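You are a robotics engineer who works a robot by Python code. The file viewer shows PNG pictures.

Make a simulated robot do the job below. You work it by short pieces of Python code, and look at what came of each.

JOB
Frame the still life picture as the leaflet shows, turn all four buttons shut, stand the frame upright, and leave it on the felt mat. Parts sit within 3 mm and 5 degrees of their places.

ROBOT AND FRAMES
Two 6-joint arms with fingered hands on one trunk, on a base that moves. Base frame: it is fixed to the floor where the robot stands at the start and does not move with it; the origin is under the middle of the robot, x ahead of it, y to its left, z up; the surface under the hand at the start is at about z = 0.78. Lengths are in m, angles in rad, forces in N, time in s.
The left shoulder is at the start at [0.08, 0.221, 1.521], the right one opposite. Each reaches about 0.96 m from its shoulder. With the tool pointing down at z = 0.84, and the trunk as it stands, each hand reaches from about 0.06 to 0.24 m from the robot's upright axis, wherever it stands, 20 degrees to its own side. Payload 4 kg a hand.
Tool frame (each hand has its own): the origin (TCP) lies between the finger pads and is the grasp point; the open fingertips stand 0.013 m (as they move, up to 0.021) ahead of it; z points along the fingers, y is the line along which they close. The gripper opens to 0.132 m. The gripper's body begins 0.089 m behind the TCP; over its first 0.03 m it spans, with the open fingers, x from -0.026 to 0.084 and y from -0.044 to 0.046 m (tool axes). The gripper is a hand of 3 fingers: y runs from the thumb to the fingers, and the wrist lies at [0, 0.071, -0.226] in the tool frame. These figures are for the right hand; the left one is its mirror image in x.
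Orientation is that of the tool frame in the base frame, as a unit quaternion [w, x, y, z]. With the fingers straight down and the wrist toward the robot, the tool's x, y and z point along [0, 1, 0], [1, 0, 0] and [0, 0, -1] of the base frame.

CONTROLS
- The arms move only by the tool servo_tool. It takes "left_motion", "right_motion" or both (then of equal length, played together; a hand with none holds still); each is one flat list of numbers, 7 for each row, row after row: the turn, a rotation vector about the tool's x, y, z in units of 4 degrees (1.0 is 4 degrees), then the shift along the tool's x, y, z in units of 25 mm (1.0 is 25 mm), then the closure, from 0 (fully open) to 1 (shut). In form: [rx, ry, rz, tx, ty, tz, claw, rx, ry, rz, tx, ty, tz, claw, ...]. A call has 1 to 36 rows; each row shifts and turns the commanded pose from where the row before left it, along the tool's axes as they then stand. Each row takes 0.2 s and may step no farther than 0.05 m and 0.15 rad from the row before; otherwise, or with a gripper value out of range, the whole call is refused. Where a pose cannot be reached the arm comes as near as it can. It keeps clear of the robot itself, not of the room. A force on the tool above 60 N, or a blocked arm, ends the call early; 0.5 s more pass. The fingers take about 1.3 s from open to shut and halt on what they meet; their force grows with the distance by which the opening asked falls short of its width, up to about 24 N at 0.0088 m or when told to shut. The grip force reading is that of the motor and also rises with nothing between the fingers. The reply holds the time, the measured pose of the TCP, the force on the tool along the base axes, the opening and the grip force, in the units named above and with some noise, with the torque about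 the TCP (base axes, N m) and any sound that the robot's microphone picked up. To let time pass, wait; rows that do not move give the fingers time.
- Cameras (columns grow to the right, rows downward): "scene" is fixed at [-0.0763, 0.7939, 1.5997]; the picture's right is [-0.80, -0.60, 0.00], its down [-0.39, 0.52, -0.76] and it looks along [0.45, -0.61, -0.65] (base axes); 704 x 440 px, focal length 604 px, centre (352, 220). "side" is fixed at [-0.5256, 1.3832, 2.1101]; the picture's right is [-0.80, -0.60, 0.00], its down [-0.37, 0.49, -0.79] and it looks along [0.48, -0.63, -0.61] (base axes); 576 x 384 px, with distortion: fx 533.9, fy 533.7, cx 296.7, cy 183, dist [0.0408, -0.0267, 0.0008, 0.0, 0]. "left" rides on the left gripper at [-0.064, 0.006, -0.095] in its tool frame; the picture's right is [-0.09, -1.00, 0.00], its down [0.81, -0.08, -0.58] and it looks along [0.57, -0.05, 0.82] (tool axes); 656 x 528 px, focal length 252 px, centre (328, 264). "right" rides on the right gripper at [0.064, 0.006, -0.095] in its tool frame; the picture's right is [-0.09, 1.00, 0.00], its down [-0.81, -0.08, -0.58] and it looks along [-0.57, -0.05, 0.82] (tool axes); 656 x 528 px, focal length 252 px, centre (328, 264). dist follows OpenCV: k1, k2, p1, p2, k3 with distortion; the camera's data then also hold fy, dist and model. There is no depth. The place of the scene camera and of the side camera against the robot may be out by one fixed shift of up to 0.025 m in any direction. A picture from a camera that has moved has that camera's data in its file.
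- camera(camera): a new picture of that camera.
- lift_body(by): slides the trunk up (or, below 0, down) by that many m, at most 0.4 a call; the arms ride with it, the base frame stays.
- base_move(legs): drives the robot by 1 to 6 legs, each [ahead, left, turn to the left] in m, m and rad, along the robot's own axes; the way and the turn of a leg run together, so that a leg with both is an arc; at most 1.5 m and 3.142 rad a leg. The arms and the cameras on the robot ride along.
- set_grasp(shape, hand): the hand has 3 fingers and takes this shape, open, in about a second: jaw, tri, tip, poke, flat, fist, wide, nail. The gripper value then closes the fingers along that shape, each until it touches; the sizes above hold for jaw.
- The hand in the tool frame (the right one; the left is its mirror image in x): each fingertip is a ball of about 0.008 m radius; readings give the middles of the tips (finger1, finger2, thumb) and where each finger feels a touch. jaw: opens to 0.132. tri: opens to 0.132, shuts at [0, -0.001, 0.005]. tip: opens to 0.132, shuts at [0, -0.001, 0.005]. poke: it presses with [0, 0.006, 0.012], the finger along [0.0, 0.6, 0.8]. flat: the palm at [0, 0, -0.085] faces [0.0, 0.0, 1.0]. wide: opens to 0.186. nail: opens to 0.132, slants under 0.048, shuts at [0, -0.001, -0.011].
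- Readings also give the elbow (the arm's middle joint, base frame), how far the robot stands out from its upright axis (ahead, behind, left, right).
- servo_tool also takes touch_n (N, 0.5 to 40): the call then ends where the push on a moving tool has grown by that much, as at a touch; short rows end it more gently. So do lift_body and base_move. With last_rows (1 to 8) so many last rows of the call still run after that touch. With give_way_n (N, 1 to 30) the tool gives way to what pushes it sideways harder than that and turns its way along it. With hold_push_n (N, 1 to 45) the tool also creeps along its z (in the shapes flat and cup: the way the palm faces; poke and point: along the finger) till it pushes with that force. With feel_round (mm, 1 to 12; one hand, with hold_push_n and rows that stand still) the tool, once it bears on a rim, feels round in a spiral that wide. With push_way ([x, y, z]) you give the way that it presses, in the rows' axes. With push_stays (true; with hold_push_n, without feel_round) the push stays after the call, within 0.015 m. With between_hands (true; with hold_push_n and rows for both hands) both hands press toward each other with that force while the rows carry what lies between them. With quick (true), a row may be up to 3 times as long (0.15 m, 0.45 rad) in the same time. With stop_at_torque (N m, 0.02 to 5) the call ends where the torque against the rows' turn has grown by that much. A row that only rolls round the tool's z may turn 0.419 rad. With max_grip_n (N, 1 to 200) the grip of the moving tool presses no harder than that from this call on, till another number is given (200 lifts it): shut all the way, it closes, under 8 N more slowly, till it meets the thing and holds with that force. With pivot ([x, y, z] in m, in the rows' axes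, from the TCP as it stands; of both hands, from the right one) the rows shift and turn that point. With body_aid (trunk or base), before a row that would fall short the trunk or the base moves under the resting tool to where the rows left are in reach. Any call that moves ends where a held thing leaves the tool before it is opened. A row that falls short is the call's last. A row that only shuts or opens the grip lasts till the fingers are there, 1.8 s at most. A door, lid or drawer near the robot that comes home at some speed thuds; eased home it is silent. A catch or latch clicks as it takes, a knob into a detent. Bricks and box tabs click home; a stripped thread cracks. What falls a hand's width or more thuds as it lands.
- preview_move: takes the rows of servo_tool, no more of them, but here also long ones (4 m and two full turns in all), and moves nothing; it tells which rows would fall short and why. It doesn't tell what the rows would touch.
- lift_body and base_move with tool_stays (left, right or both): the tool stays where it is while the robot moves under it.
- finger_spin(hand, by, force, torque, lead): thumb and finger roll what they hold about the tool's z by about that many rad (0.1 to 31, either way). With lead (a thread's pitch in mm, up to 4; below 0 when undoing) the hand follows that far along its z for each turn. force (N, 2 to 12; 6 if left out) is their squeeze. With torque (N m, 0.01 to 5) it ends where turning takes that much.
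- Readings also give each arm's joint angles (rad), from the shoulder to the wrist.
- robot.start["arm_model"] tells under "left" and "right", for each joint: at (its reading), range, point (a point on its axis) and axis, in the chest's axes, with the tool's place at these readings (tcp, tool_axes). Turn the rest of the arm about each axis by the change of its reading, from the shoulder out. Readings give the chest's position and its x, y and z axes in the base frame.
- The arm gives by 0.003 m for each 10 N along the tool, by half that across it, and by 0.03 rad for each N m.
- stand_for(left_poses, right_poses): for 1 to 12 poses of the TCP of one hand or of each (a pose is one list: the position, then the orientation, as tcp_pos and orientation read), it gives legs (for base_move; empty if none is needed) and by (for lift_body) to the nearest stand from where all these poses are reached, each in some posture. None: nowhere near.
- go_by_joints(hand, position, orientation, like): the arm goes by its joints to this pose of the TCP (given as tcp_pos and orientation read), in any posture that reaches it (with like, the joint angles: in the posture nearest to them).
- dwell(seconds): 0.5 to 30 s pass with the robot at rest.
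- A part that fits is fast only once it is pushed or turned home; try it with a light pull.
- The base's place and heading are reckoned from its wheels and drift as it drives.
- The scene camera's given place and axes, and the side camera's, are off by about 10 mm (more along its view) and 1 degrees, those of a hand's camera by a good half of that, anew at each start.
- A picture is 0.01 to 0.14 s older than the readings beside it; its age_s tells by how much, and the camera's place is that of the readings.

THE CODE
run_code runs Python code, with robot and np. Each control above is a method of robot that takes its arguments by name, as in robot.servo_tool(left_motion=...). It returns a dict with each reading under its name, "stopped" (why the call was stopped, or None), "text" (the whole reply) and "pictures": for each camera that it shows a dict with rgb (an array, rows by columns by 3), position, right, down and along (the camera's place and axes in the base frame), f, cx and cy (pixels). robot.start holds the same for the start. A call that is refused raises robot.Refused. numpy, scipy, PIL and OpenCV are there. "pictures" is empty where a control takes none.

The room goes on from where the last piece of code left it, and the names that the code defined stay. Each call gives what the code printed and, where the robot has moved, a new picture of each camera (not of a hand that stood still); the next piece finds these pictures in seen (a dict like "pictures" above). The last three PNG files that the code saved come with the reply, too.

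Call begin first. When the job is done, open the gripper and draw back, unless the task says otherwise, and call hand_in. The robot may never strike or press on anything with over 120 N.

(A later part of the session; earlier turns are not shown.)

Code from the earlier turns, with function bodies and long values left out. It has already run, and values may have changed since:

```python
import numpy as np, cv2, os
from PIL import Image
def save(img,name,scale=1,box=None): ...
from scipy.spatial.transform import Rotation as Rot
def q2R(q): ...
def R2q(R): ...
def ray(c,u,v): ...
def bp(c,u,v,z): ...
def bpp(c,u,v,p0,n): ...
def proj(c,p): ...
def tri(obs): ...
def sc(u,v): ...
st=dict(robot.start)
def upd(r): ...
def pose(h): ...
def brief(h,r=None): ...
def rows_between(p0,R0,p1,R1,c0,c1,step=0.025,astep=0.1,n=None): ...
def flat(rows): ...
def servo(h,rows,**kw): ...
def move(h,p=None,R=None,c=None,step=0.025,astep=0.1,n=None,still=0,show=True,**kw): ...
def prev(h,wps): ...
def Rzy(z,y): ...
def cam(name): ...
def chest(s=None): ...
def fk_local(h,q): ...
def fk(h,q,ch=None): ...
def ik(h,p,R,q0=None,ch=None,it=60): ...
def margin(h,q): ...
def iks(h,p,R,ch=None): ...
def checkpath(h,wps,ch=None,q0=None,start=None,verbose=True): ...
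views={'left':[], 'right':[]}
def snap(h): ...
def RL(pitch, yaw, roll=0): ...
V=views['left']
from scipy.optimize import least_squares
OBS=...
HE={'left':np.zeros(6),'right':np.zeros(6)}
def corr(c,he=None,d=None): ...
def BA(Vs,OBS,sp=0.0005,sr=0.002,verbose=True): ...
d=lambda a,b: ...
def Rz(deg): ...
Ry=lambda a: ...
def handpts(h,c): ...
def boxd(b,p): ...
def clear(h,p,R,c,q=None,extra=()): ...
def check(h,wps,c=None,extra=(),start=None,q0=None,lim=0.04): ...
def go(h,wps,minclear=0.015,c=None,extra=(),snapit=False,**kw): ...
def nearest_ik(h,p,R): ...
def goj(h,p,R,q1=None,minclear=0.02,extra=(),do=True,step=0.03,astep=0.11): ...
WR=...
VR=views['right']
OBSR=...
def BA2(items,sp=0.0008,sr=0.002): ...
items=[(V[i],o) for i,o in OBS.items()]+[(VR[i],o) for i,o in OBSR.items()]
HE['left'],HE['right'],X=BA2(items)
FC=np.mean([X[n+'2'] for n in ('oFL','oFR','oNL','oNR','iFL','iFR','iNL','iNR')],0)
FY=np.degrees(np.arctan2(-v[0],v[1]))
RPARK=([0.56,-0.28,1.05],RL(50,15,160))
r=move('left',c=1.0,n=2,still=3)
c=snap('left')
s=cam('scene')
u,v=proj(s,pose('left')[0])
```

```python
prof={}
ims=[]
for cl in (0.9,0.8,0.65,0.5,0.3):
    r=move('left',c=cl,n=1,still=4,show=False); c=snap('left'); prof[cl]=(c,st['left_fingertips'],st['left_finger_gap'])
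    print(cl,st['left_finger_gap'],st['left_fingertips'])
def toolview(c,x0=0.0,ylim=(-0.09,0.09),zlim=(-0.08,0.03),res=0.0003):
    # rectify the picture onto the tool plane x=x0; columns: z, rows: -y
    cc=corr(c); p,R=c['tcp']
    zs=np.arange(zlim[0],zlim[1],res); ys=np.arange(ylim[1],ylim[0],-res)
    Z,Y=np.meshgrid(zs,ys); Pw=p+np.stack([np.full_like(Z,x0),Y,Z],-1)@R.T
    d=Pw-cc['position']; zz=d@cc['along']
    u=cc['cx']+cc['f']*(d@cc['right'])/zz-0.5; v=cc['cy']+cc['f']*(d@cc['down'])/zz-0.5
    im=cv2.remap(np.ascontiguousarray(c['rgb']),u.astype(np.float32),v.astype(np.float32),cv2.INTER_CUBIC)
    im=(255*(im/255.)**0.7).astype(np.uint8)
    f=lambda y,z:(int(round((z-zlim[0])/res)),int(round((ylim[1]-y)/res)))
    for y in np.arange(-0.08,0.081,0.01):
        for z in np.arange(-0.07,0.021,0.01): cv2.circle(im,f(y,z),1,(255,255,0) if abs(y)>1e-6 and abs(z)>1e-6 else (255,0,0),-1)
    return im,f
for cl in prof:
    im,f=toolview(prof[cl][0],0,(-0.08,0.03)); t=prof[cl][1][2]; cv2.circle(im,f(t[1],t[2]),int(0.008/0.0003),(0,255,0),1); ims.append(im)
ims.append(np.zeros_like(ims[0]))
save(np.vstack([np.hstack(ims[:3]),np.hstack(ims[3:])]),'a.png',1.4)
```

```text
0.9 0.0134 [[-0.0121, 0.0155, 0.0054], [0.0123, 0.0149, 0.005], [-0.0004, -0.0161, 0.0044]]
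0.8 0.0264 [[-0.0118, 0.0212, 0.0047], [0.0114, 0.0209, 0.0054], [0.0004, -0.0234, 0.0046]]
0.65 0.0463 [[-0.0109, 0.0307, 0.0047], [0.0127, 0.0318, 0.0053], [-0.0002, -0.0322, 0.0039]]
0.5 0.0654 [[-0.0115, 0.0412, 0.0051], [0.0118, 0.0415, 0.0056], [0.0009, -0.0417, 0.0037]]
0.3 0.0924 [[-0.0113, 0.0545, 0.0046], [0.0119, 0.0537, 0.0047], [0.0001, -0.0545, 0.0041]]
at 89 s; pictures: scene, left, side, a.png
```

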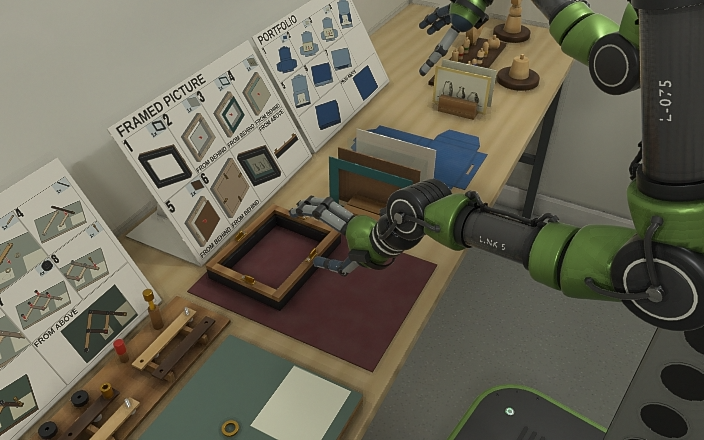

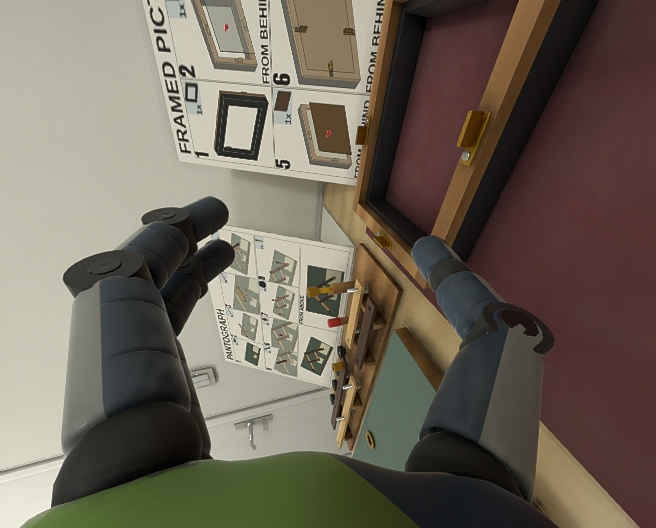

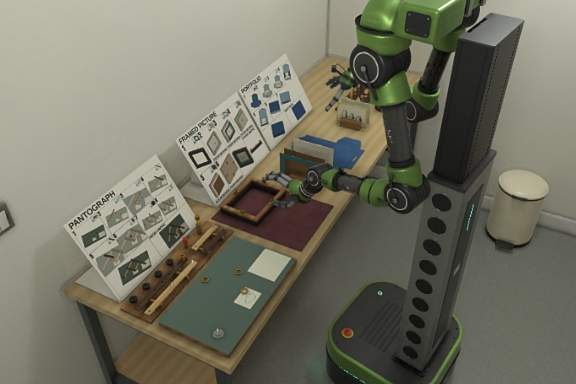

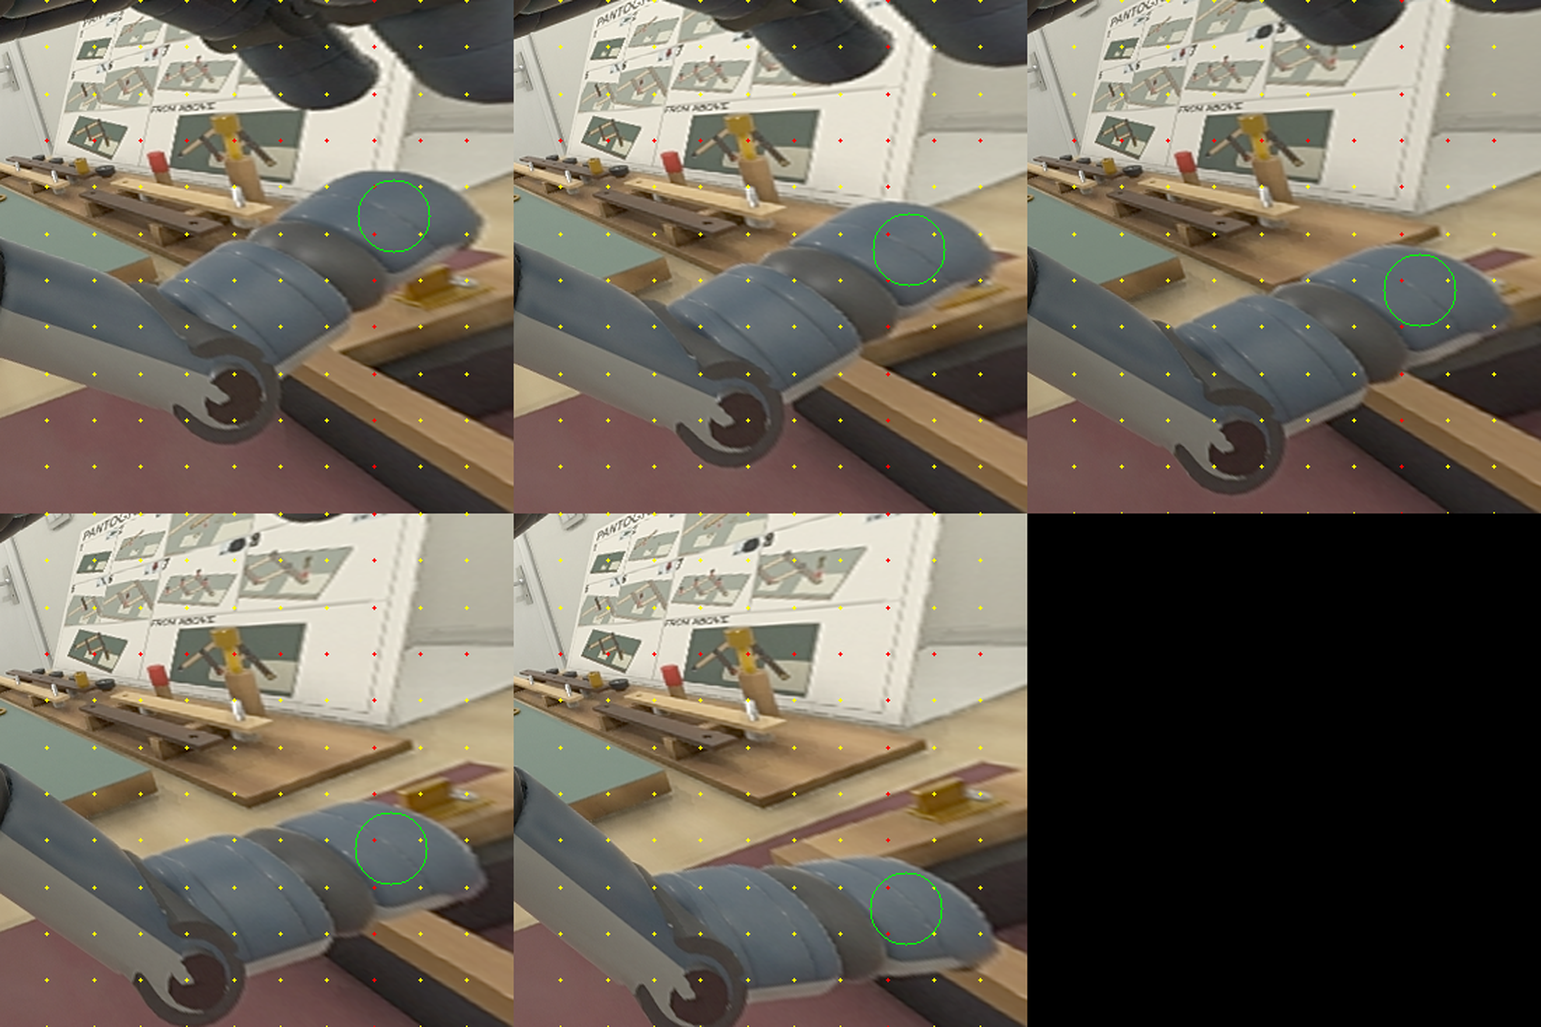

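```python
def handpts(h,c):
    s=1 if h=='right' else -1; yt=0.0745-0.066*c; out=[]
    sl=np.radians(np.interp(c,[0,0.3,0.5,0.65,0.8,0.9,1],[-8,8,18,24,30,34,38]))
    for x,sg in ((0.012,1),(-0.012,1),(0,-1)):
        tip=np.array([x,sg*yt,0.0045]); mid=tip+0.054*np.array([0,sg*np.sin(sl),-np.cos(sl)]); base=np.array([x,sg*0.030,-0.095])
        out+=[(tip+(mid-tip)*a,0.0085+0.0025*a,'tip' if a==0 else 'fing') for a in np.linspace(0,1,9)]+[((mid+base)/2,0.012,'prox'),(base,0.013,'prox')]
    out+=[(np.array([0,0,-0.12]),0.045,'body'),(np.array([0,0.035,-0.17]),0.048,'body'),(np.array([0,0.071,-0.226]),0.07,'wrist'),(np.array([s*0.064,0.006,-0.10]),0.026,'cam')]
    return out
RY=9.7; ru=Rz(RY)[:,0]; rn=Rz(RY)[:,1]
SH={k:(X[k+'F']+X[k+'N'])/2 for k in 'tbgp'}
for k in SH: print(k,SH[k],Rz(RY).T@SH[k],np.degrees(np.arctan2(*(X[k+'F']-X[k+'N'])[1::-1])))
OFF=0.020
def pickpos(k,z): 
    p=SH[k]-ru*OFF; return np.array([p[0],p[1],z])
Rp=RL(90,RY,0)
move('left',c=0.9,n=1,still=2)
go('left',[([0.47,0.16,1.0],RL(45,8,45)),(pickpos('g',0.99),Rp),(pickpos('g',0.955),Rp)])
move('left',pickpos('g',0.95),Rp,still=3)
c=snap('left')
def overlay(c,segs,name,scale=2.2,box=None,pts=()):
    cc=corr(c) if 'hand' in c else c
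    im=Image.fromarray(c['rgb'])
    if box is None: box=(0,0,im.width,im.height)
    box=[int(b) for b in box]
    im=np.array(im.crop(box).resize((int((box[2]-box[0])*scale),int((box[3]-box[1])*scale)),Image.LANCZOS))
    f=lambda p: tuple(int(round(x*16)) for x in (proj(cc,p)-box[:2])*scale-0.5)
    for a,b in segs:
        a=np.array(a);b=np.array(b)
        for s in np.linspace(0,1,25):
            x=a+(b-a)*s
            if (x-cc['position'])@cc['along']>0.02: cv2.circle(im,f(x),20,(255,0,0),-1,cv2.LINE_AA,4)
    for p in pts: cv2.circle(im,f(p),60,(0,255,0),1,cv2.LINE_AA,4)
    Image.fromarray(im).save(name)
overlay(c,[(X[k+'F'],X[k+'N']) for k in 'tbgp'],'a.png',pts=[pickpos('g',0.9245)])
```

```text
t [0.4962 0.0052 0.9248] [ 0.4899 -0.0785  0.9248] 9.820514415084258
b [ 0.5029 -0.0319  0.9244] [ 0.4904 -0.1162  0.9244] 9.619664600265496
g [ 0.509  -0.0715  0.9247] [ 0.4897 -0.1562  0.9247] 9.696371529599526
p [ 0.5157 -0.1115  0.9245] [ 0.4896 -0.1968  0.9245] 9.726605487391197
left p [0.46   0.2193 0.9198] z [ 0.945  0.12  -0.305] y [0.302 0.045 0.952] F [0.0, 0.4, 0.1] T [-0.02, 0.0, 0.04] gap 0.0124 grip 0.0 stop None
to [0.47 0.16 1.  ] q [-0.11 -0.31  2.11  0.4  -1.46  0.87] mg 0.45 err 0.0000 jump 0.08 
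to [ 0.4893 -0.0748  0.99  ] q [-0.51  0.22  1.61  0.53 -1.38  2.27] mg 0.47 err 0.0000 jump 0.13 
to [ 0.4893 -0.0748  0.955 ] q [-0.51  0.21  1.52  0.55 -1.29  2.22] mg 0.67 err 0.0000 jump 0.05 rack:0.016(tip)
left p [0.4688 0.161  1.0007] z [ 0.697  0.095 -0.711] y [0.4   0.772 0.495] F [-0.8, -0.9, 0.0] T [0.01, -0.02, 0.01] gap 0.0124 grip 0.0 stop None
left p [ 0.4909 -0.0739  0.9885] z [ 0.001  0.008 -1.   ] y [-0.169  0.986  0.008] F [-0.5, -0.6, 0.4] T [0.0, 0.02, -0.01] gap 0.0124 grip 0.0 stop None
left p [ 0.49   -0.0766  0.9543] z [ 0.002  0.002 -1.   ] y [-0.169  0.986  0.002] F [0.3, 0.7, -1.1] T [0.0, -0.01, -0.01] gap 0.0124 grip 0.0 stop None
left p [ 0.4897 -0.0733  0.9515] z [-0.004 -0.002 -1.   ] y [-0.169  0.986 -0.002] F [-0.2, -0.1, -0.5] T [0.01, -0.01, 0.01] gap 0.0124 grip 0.2 stop None
at 99 s; pictures: scene, left, side, a.png
```

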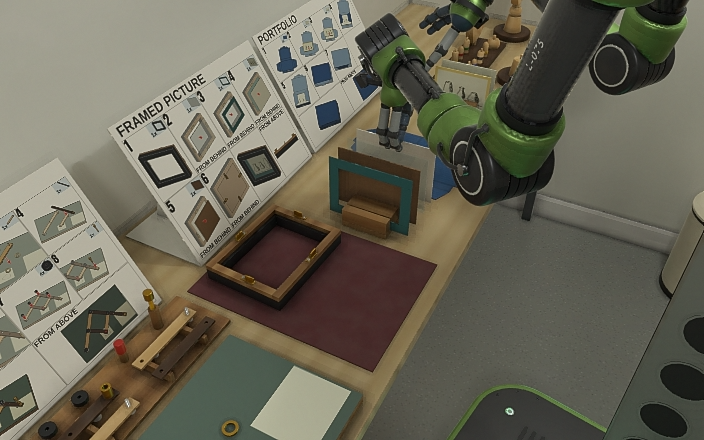

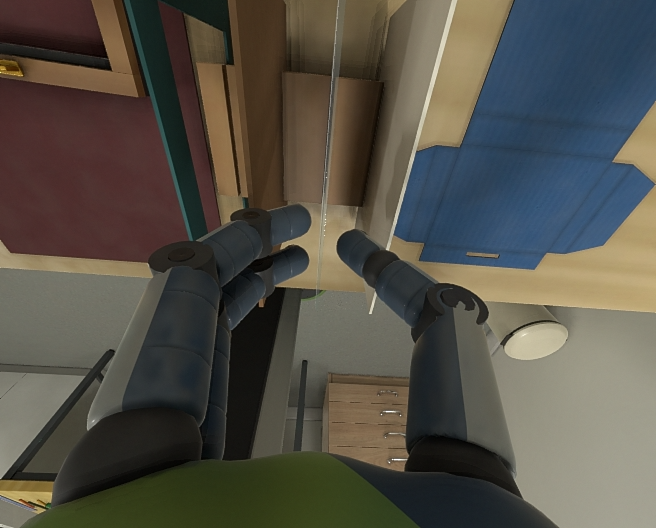

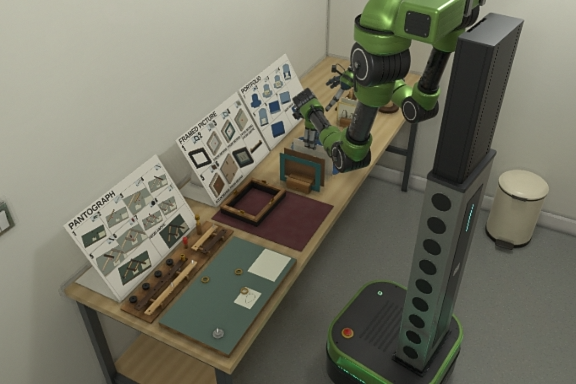

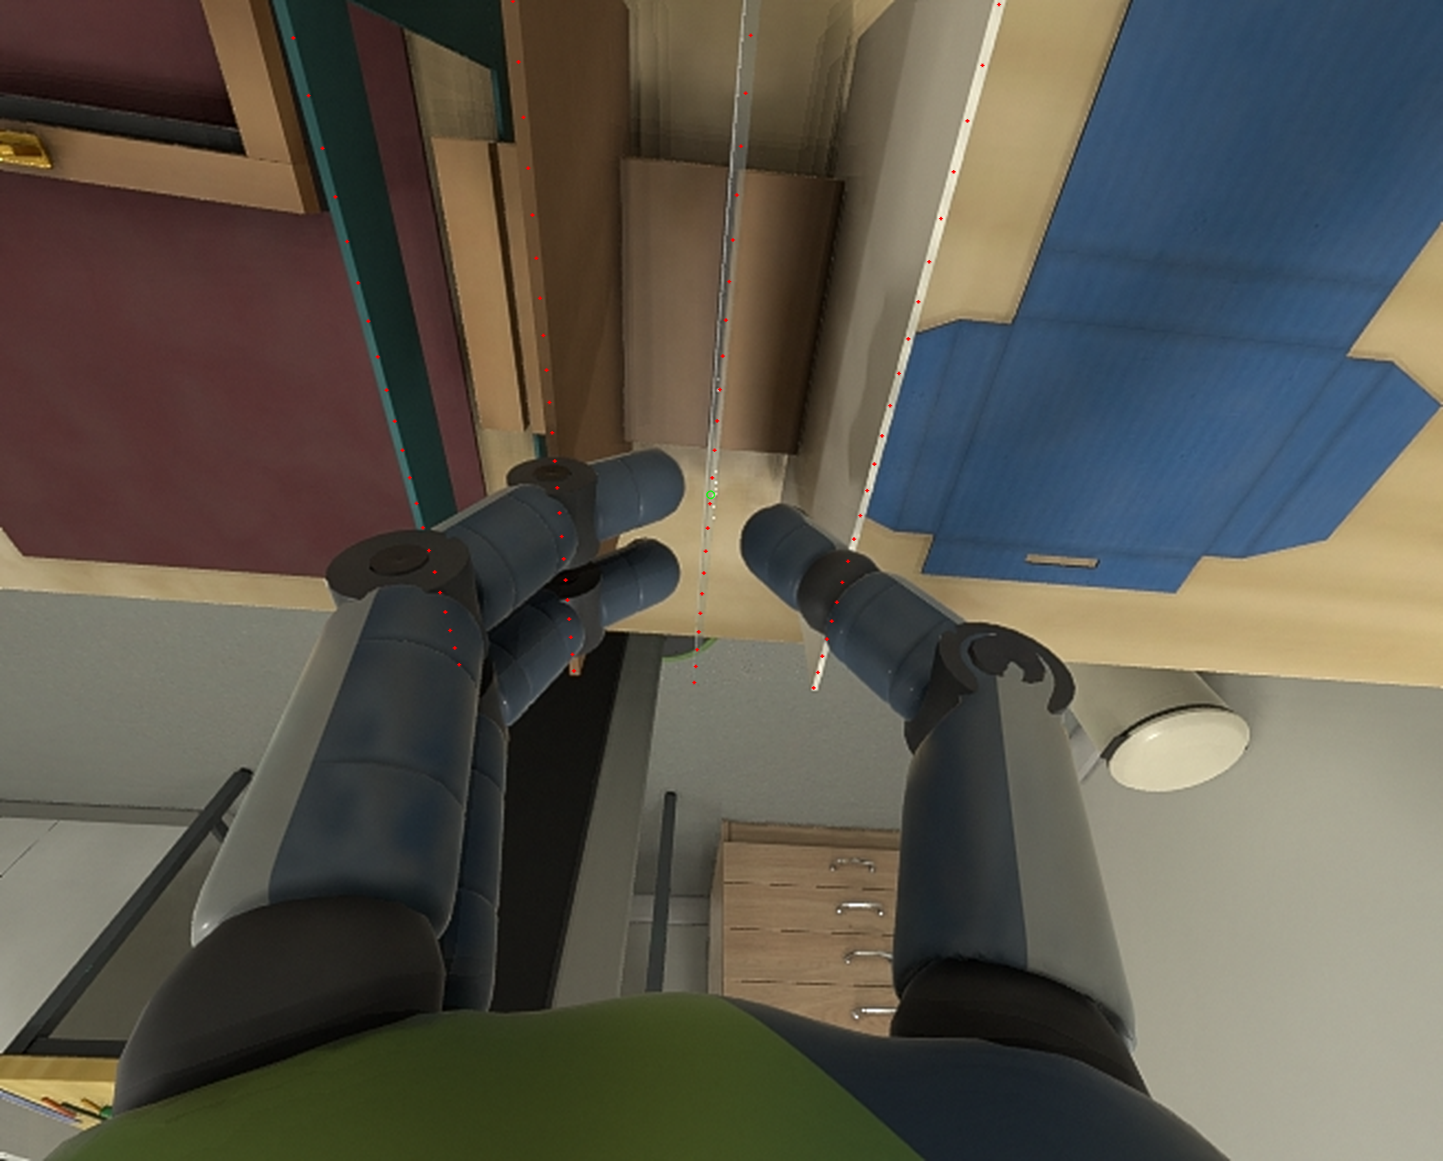

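```python
def err(h,p,R):
    p0,R0=pose(h); return (p0-np.array(p))*1000, np.degrees(Rot.from_matrix(R0@R.T).as_rotvec())
def fine(h,p,R,tol=0.5,it=3,gain=0.8,verbose=True):
    for i in range(it):
        e,a=err(h,p,R)
        if np.linalg.norm(e)<tol and np.linalg.norm(a)<0.3: break
        p0,R0=pose(h)
        move(h,p0+gain*(np.array(p)-p0),R0@Rot.from_rotvec(gain*Rot.from_matrix(R0.T@R).as_rotvec()).as_matrix(),still=3,show=False)
        if verbose: print('  fine',*[x.round(2) for x in err(h,p,R)])
def force(h,s=1.0):
    r=upd(robot.dwell(seconds=s)); return np.array(r[h+'_mean force'])
r=upd(robot.dwell(seconds=2)); print(r['left_mean force'],r['left_ft_torque'],err('left',pickpos('g',0.95),Rp))
fine('left',pickpos('g',0.95),Rp)
r=move('left',pickpos('g',0.919),Rp,step=0.005,still=3,touch_n=3); print(err('left',pickpos('g',0.919),Rp))
fine('left',pickpos('g',0.919),Rp)
print(force('left',3),st['left_ft_torque'],st['left_fingertips'])
c=snap('left'); overlay(c,[(X[k+'F'],X[k+'N']) for k in 'tbgp'],'a.png',4,(180,120,480,360),pts=[pickpos('g',0.9245)])
```

```text
[-0.07, 0.19, -0.15] [0.01, 0.02, -0.01] (array([0.436 , 1.5327, 1.6   ]), array([-0.1336,  0.2188,  0.0558]))
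  fine [ 1.04 -1.27 -0.9 ] [-0.13  0.22  0.06]
  fine [-0.76  0.33 -0.1 ] [ 0.24 -0.09  0.17]
  fine [-0.36  0.83 -0.4 ] [-0.31 -0.37  0.17]
left p [ 0.4885 -0.0742  0.9195] z [-0.003  0.008 -1.   ] y [-0.161  0.987  0.008] F [0.3, 0.3, -0.1] T [-0.01, -0.04, -0.01] gap 0.0124 grip 0.1 stop None
(array([-0.764 ,  0.6327,  0.5   ]), array([ 0.4469,  0.1529, -0.4106]))
  fine [-0.16 -0.07 -0.4 ] [-0.    0.    0.06]
[-0.07 -0.08  0.02] [-0.02, 0.0, 0.03] [[-0.0123, 0.0144, 0.0052], [0.0119, 0.0139, 0.0045], [-0.0002, -0.016, 0.0036]]
at 109 s; pictures: scene, left, side, a.png
```

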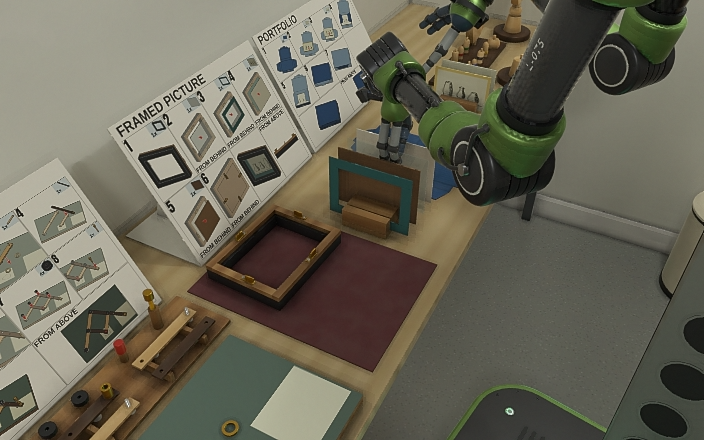

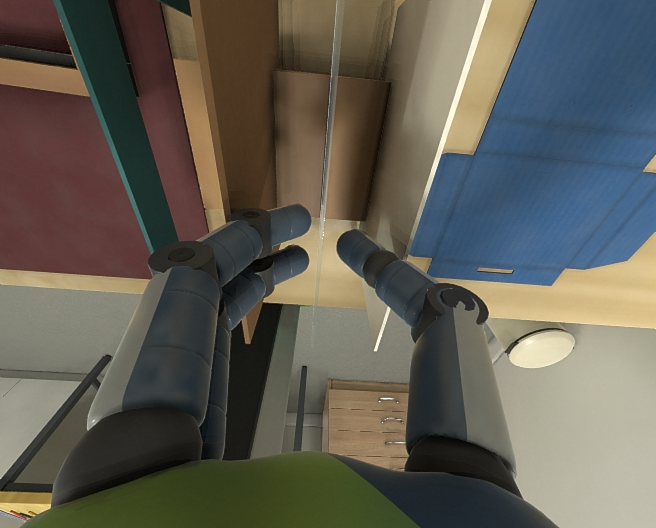

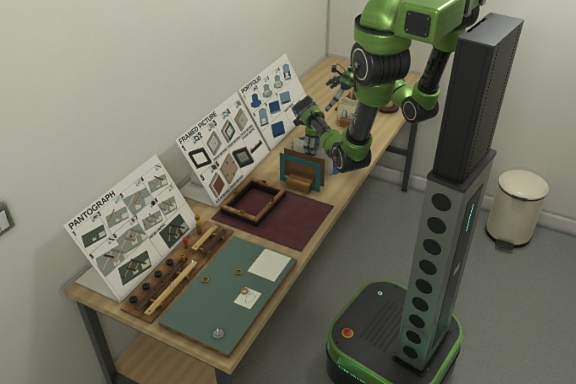

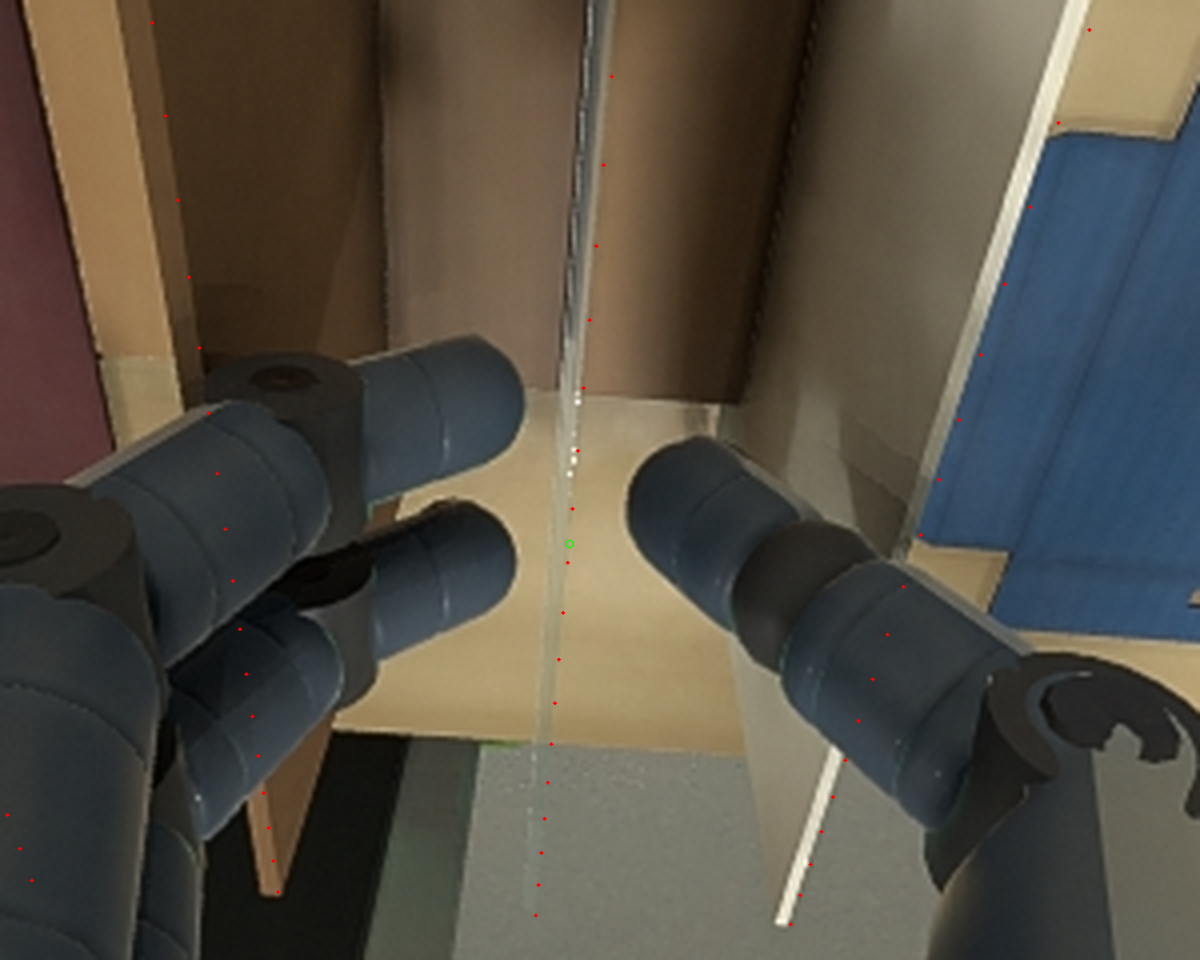

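```python
r=move('left',c=1.0,n=2,still=4,max_grip_n=20); print(r['text'].split('right_tcp')[0])
GR=pose('left')
p,R=pose('left')
r=move('left',p+[0,0,0.015],R,step=0.004,still=3,touch_n=6); print(force('left',3),st['left_ft_torque'],st['left_fingertips'])
c=snap('left'); save(c['rgb'],'a.png',4,(180,120,480,360))
```

```text
left p [ 0.489  -0.0749  0.9186] z [ 0.  0. -1.] y [-0.169  0.986  0.   ] F [-0.7, 0.7, -0.1] T [0.01, -0.02, 0.02] gap 0.0076 grip 20.2 stop None
clock: 111.4
left_tcp_pos: [0.489, -0.0749, 0.9186]
left_orientation: [0.0, -0.085, 0.996, 0.0]
left_contact_force: [-0.7, 0.7, -0.1]
left_mean force: [0.1, 0.27, 0.12]
left_ft_torque: [0.01, -0.02, 0.02]
left_finger_gap: 0.0076
left_grasp_force: 20.2
left_shape: jaw
left_fingertips: [[-0.0122, 0.0066, 0.0029], [0.0118, 0.0068, 0.0028], [-0.0008, -0.0055, 0.0008]]
left_touch: [[-0.0113, 0.0028, 0.0037], [0.012, 0.0015, 0.0025], [0.0003, 0.0006, 0.001]]
left_joint angles: [-0.518, 0.197, 0.0, 1.44, 0.559, -1.204, 2.173]
left_elbow: [0.1752, 0.1656, 1.1599]

left p [ 0.4912 -0.0743  0.9333] z [ 0.  0. -1.] y [-0.169  0.986  0.   ] F [0.0, 0.7, -0.8] T [0.04, 0.03, -0.06] gap 0.0075 grip 20.1 stop None
[-0.05  0.44 -0.66] [0.03, 0.03, 0.0] [[-0.0122, 0.0066, 0.0029], [0.0118, 0.0068, 0.0028], [0.0004, -0.008, 0.0012]]
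at 116 s; pictures: scene, left, side, a.png
```

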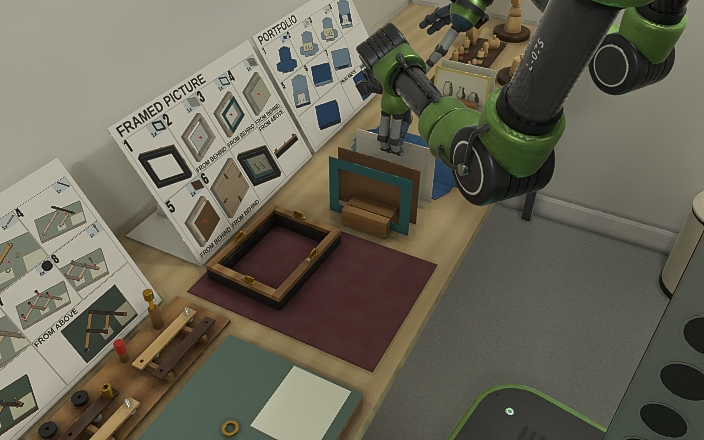

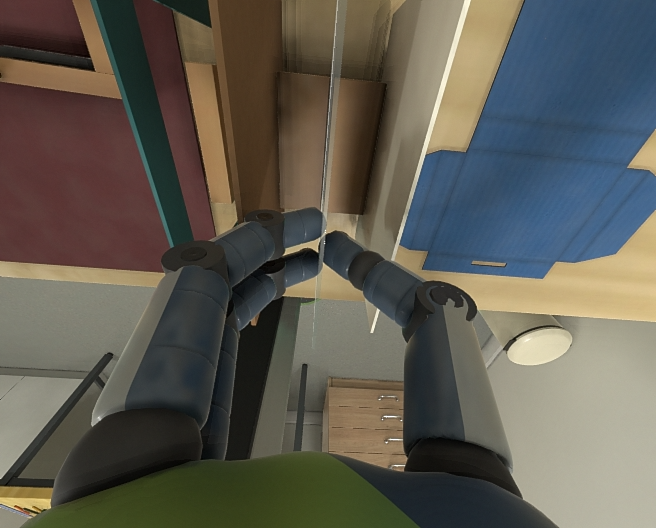

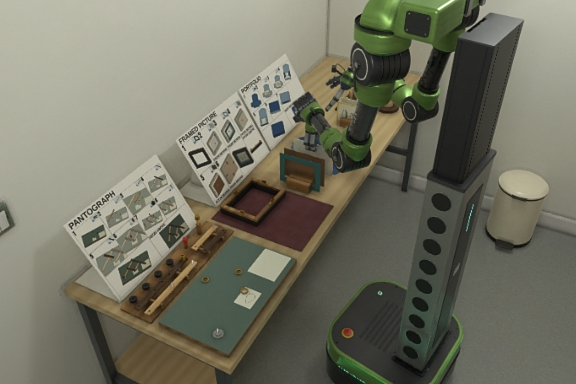

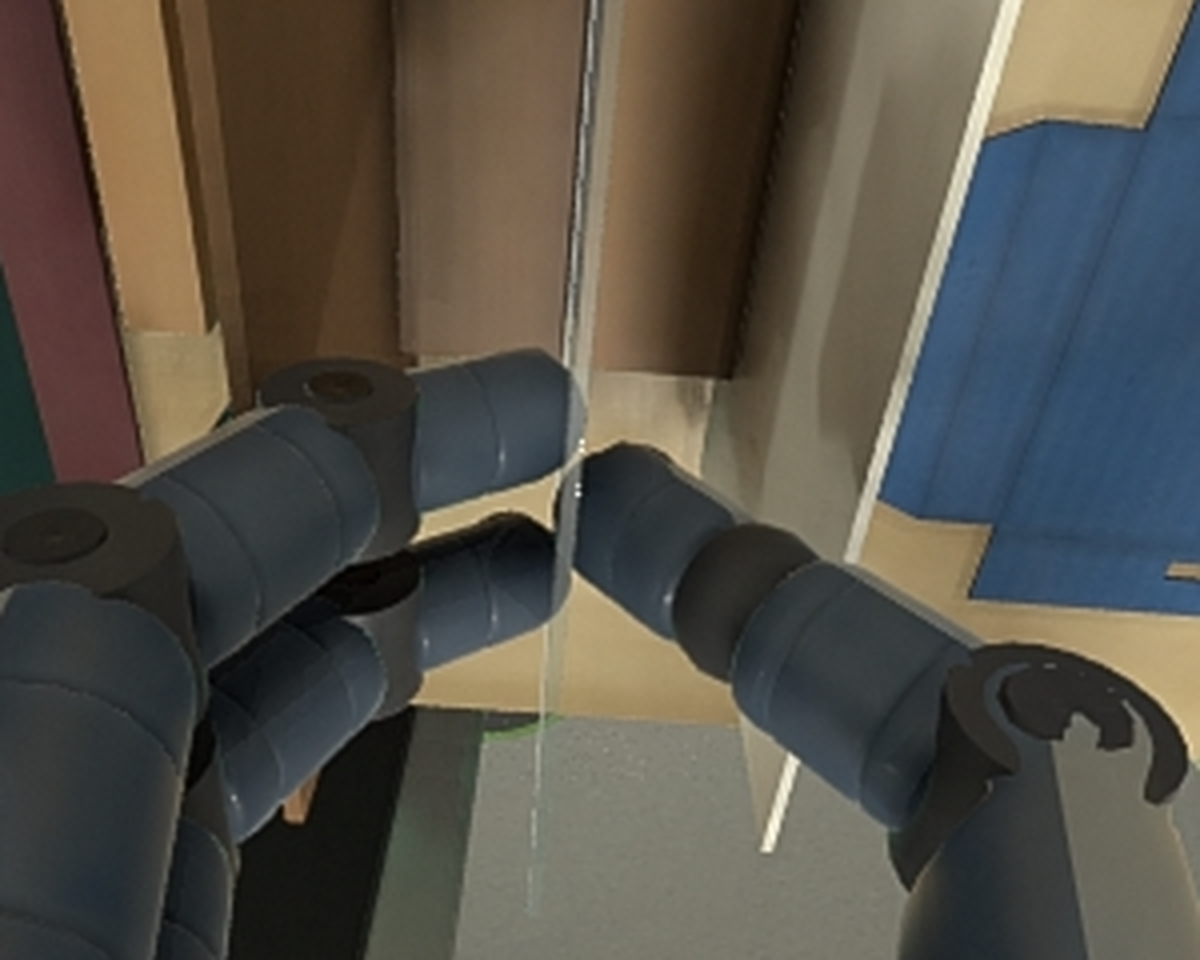

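```python
p,R=GR
check('left',[(p+[0,0,0.165],R)],lim=0.0)
r=move('left',p+[0,0,0.06],R,step=0.006,still=2,touch_n=4); print(force('left',1))
c=snap('left'); save(c['rgb'],'a.png',2.2)
```

```text
to [ 0.489  -0.0749  1.0836] q [-0.51  0.29  1.8   0.52 -1.6   2.4 ] mg 0.41 err 0.0000 jump 0.04 
left p [ 0.488  -0.0756  0.9778] z [ 0.  0. -1.] y [-0.169  0.986  0.   ] F [0.2, -0.4, -0.7] T [-0.01, 0.01, -0.02] gap 0.0074 grip 19.7 stop None
[ 0.15  0.03 -0.71]
at 119 s; pictures: scene, left, side, a.png
```

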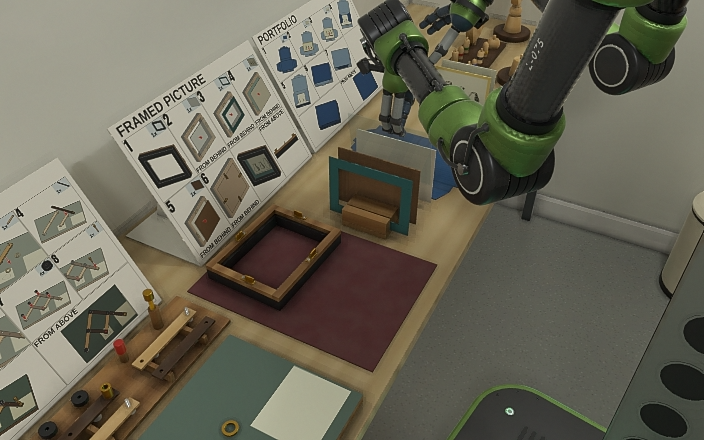

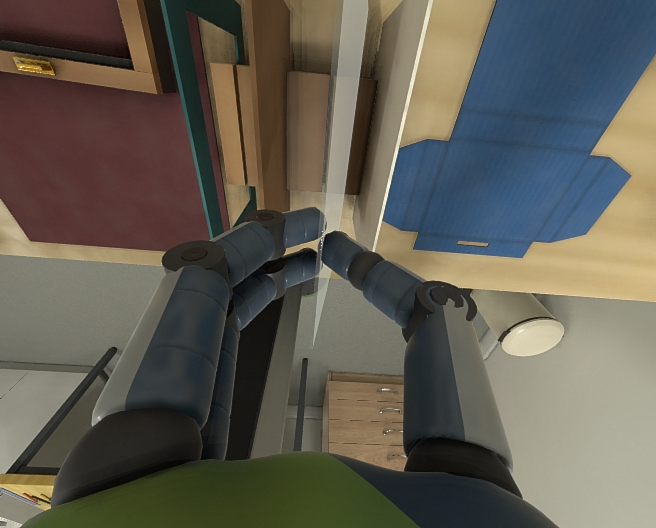

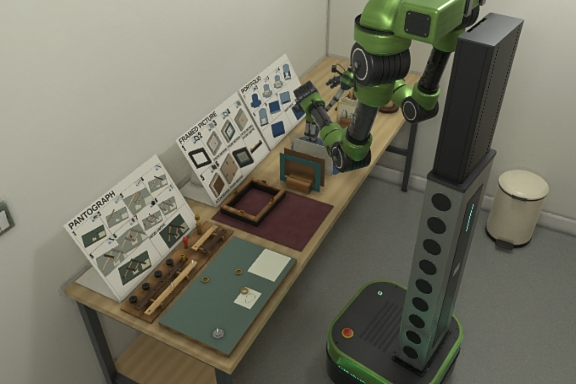

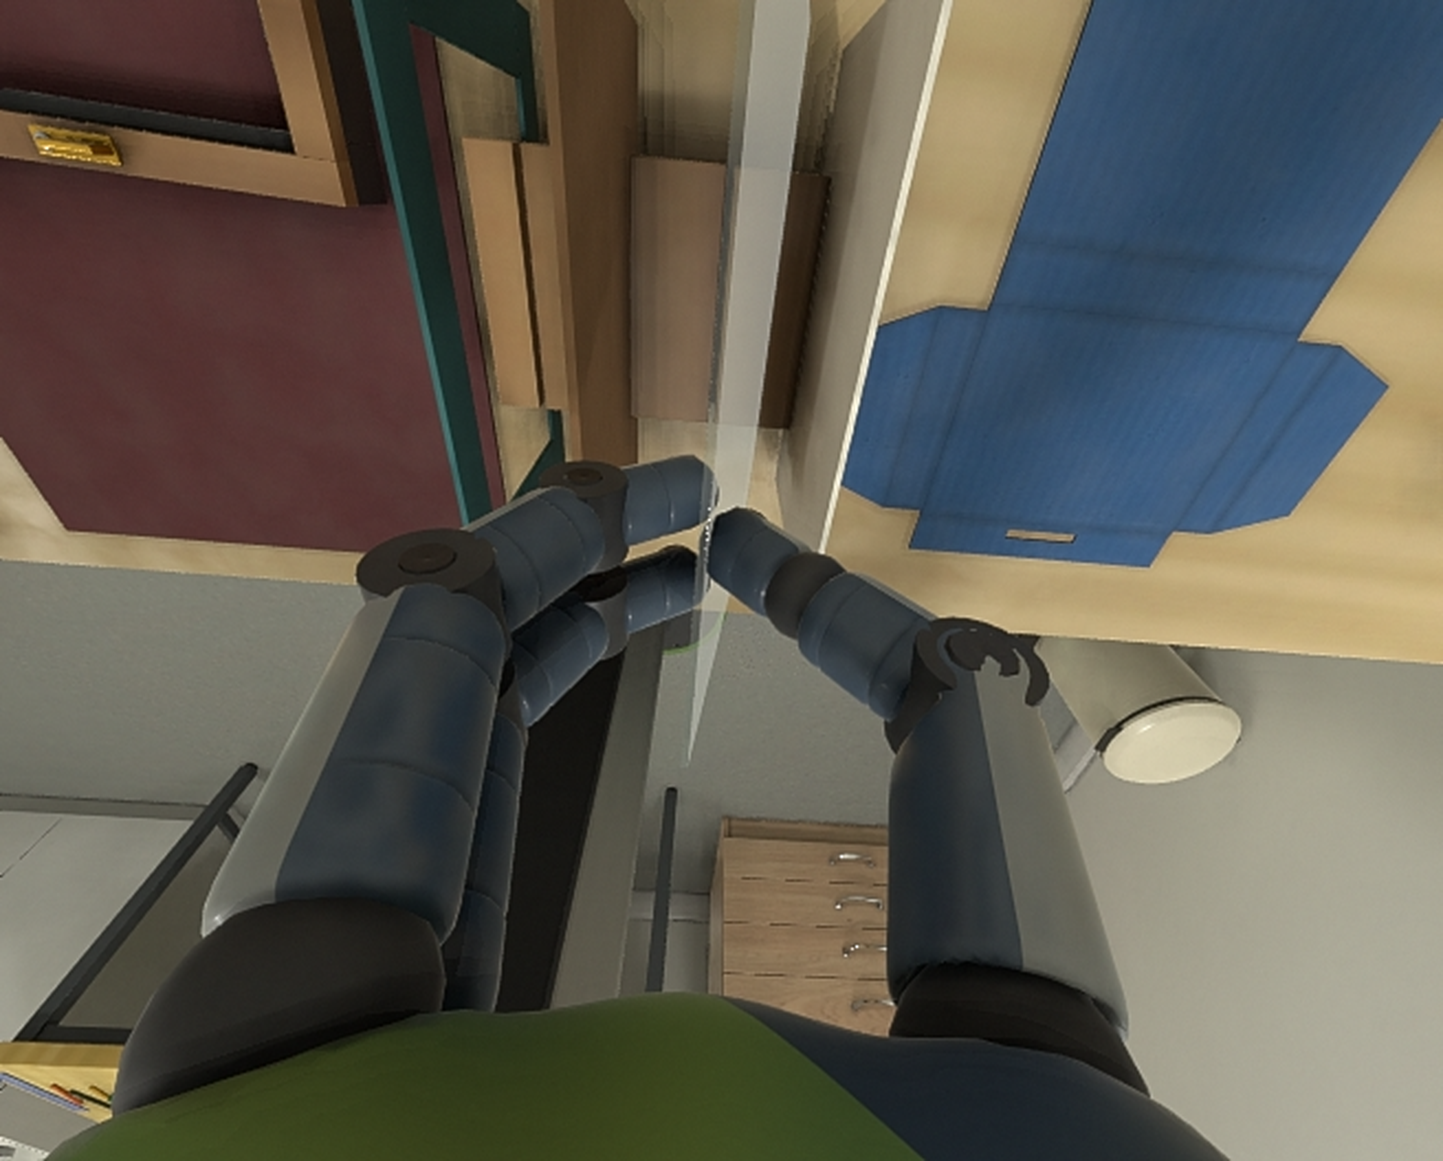

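```python
def tray(c,u,v):
    o,d=ray(corr(c),u,v); p,R=c['tcp']; return R.T@(o-p),R.T@d
PIN=np.array([0,0.0006,0.002])
def sheet_tilt(c,uvs,L=0.124):
    out=[]
    for u,v in uvs:
        o,d=tray(c,u/2.2,v/2.2); o=o-PIN
        a=d[1:]@d[1:]; b=2*o[1:]@d[1:]; cc=o[1:]@o[1:]-L*L; t=(-b+np.sqrt(b*b-4*a*cc))/(2*a); x=o+t*d
        out.append((round(np.degrees(np.arctan2(-x[1],x[2])),2),round(x[0],4)))
    return out
print(sheet_tilt(c,[(810,0),(770,350)]))
def sheet_corners(phi,s=0.008,off=OFF):
    d=np.array([0,-np.sin(np.radians(phi)),np.cos(np.radians(phi))]); ex=np.array([1.,0,0])
    return dict(NL=PIN-s*d+ex*(0.089-off),NR=PIN-s*d-ex*(0.089+off),FL=PIN+(0.132-s)*d+ex*(0.089-off),FR=PIN+(0.132-s)*d-ex*(0.089+off))
def sheet_extra(phis=(5,18)):
    E=[]
    for ph in phis:
        k=sheet_corners(ph)
        for a in np.linspace(0,1,7):
            for b in (0,0.5,1): E.append(((k['NL']*a+k['NR']*(1-a))*(1-b)+(k['FL']*a+k['FR']*(1-a))*b,0.002,'sheet'))
    return E
p,R=GR
r=move('left',p+[0,0,0.17],R,step=0.012)
FR_=Rz(FY)
def F2B(x,y,z): return FC+FR_@np.array([x,y,z])/1000
def B2F(p): return FR_.T@(np.array(p)-FC)*1000
W=[([0.47,0.10,1.09],RL(65,9,30)),([0.48,0.20,1.0],RL(35,FY,70)),(F2B(-75,20,110),RL(20,FY,90))]
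check('left',W,extra=sheet_extra())
```

```text
[(np.float64(8.25), np.float64(-0.111)), (np.float64(9.1), np.float64(-0.0143))]
left p [ 0.4891 -0.0735  1.0907] z [ 0.002 -0.002 -1.   ] y [-0.169  0.986 -0.002] F [0.0, -0.4, -0.2] T [-0.02, 0.05, -0.03] gap 0.0065 grip 20.2 stop None
to [0.47 0.1  1.09] q [-0.21 -0.04  2.21  0.56 -1.86  1.53] mg 0.15 err 0.0000 jump 0.10 rack:0.027(sheet)
to [0.48 0.2  1.  ] q [-0.06 -0.34  2.1   0.17 -1.44  0.43] mg 0.16 err 0.0000 jump 0.10 
to [0.4976 0.2074 0.9265] q [-0.15 -0.36  1.79 -0.18 -0.93  0.35] mg 0.51 err 0.0000 jump 0.10 frame:0.030(sheet)
at 122 s; pictures: scene, left, side
```

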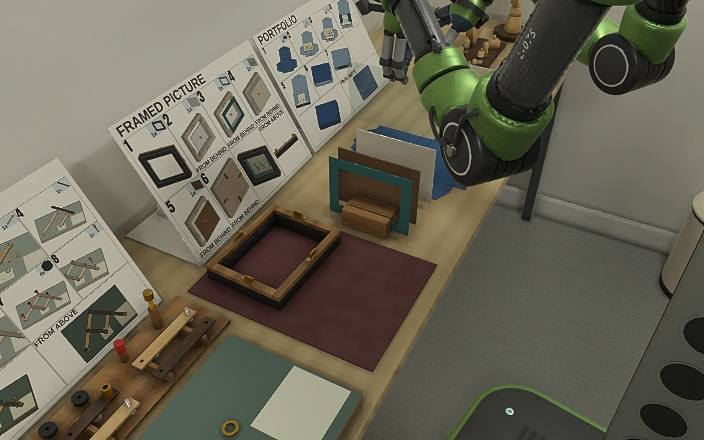

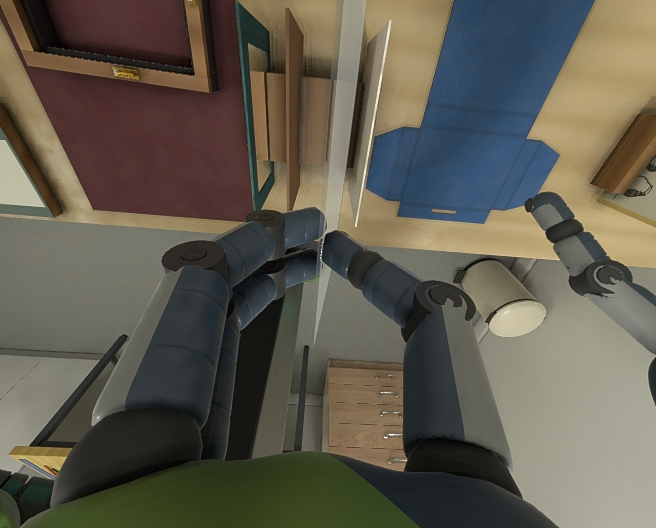

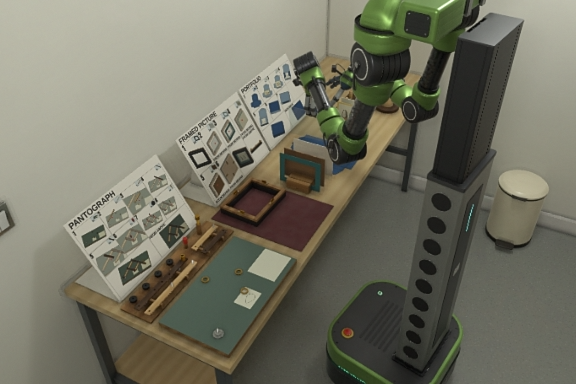

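```python
c0=snap('left')
go('left',W,extra=sheet_extra(),step=0.02,astep=0.08)
c=snap('left'); print(st['left_fingertips'],st.get('left_touch'))
save(np.hstack([V[-3]['rgb'][180:380,270:380],c0['rgb'][180:380,270:380],c['rgb'][180:380,270:380]]),'a.png',4.5)
save(c['rgb'],'b.png',2.2)
ROBS=([0.62,0.15,0.97],RL(55,50,180))
check('right',[([0.62,-0.05,1.06],RL(52,30,170)),ROBS])
```

```text
to [0.47 0.1  1.09] q [-0.21 -0.04  2.21  0.56 -1.86  1.53] mg 0.15 err 0.0000 jump 0.10 rack:0.027(sheet)
to [0.48 0.2  1.  ] q [-0.06 -0.34  2.1   0.17 -1.44  0.43] mg 0.16 err 0.0000 jump 0.10 
to [0.4976 0.2074 0.9265] q [-0.15 -0.36  1.79 -0.18 -0.93  0.35] mg 0.51 err 0.0000 jump 0.10 frame:0.030(sheet)
left p [0.4706 0.101  1.091 ] z [ 0.411  0.065 -0.909] y [0.312 0.927 0.208] F [-0.5, 0.8, 0.2] T [0.02, 0.02, 0.01] gap 0.0065 grip 19.7 stop None
left p [0.4797 0.1974 0.9983] z [ 0.812  0.101 -0.575] y [0.493 0.409 0.768] F [-0.3, -0.7, -0.7] T [0.04, 0.06, 0.03] gap 0.0065 grip 20.2 stop None
left p [0.4988 0.2085 0.9272] z [ 0.934  0.121 -0.335] y [0.332 0.044 0.942] F [0.6, 0.0, -0.3] T [0.01, 0.04, 0.04] gap 0.0058 grip 19.9 stop None
[[-0.012, 0.007, 0.0041], [0.0118, 0.0068, 0.0028], [-0.0001, -0.0064, 0.0013]] [[-0.012, 0.0017, 0.0014], [0.012, 0.0016, 0.0017], [-0.0002, 0.0006, 0.0034]]
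to [ 0.62 -0.05  1.06] q [-0.1   0.26  1.65  0.84 -1.71  0.94] mg 0.08 err 0.0000 jump 0.04 
to [0.62 0.15 0.97] q [-0.41  0.53  0.96  0.9  -1.42  0.77] mg 0.32 err 0.0000 jump 0.08
at 129 s; pictures: scene, left, side, a.png, b.png
```

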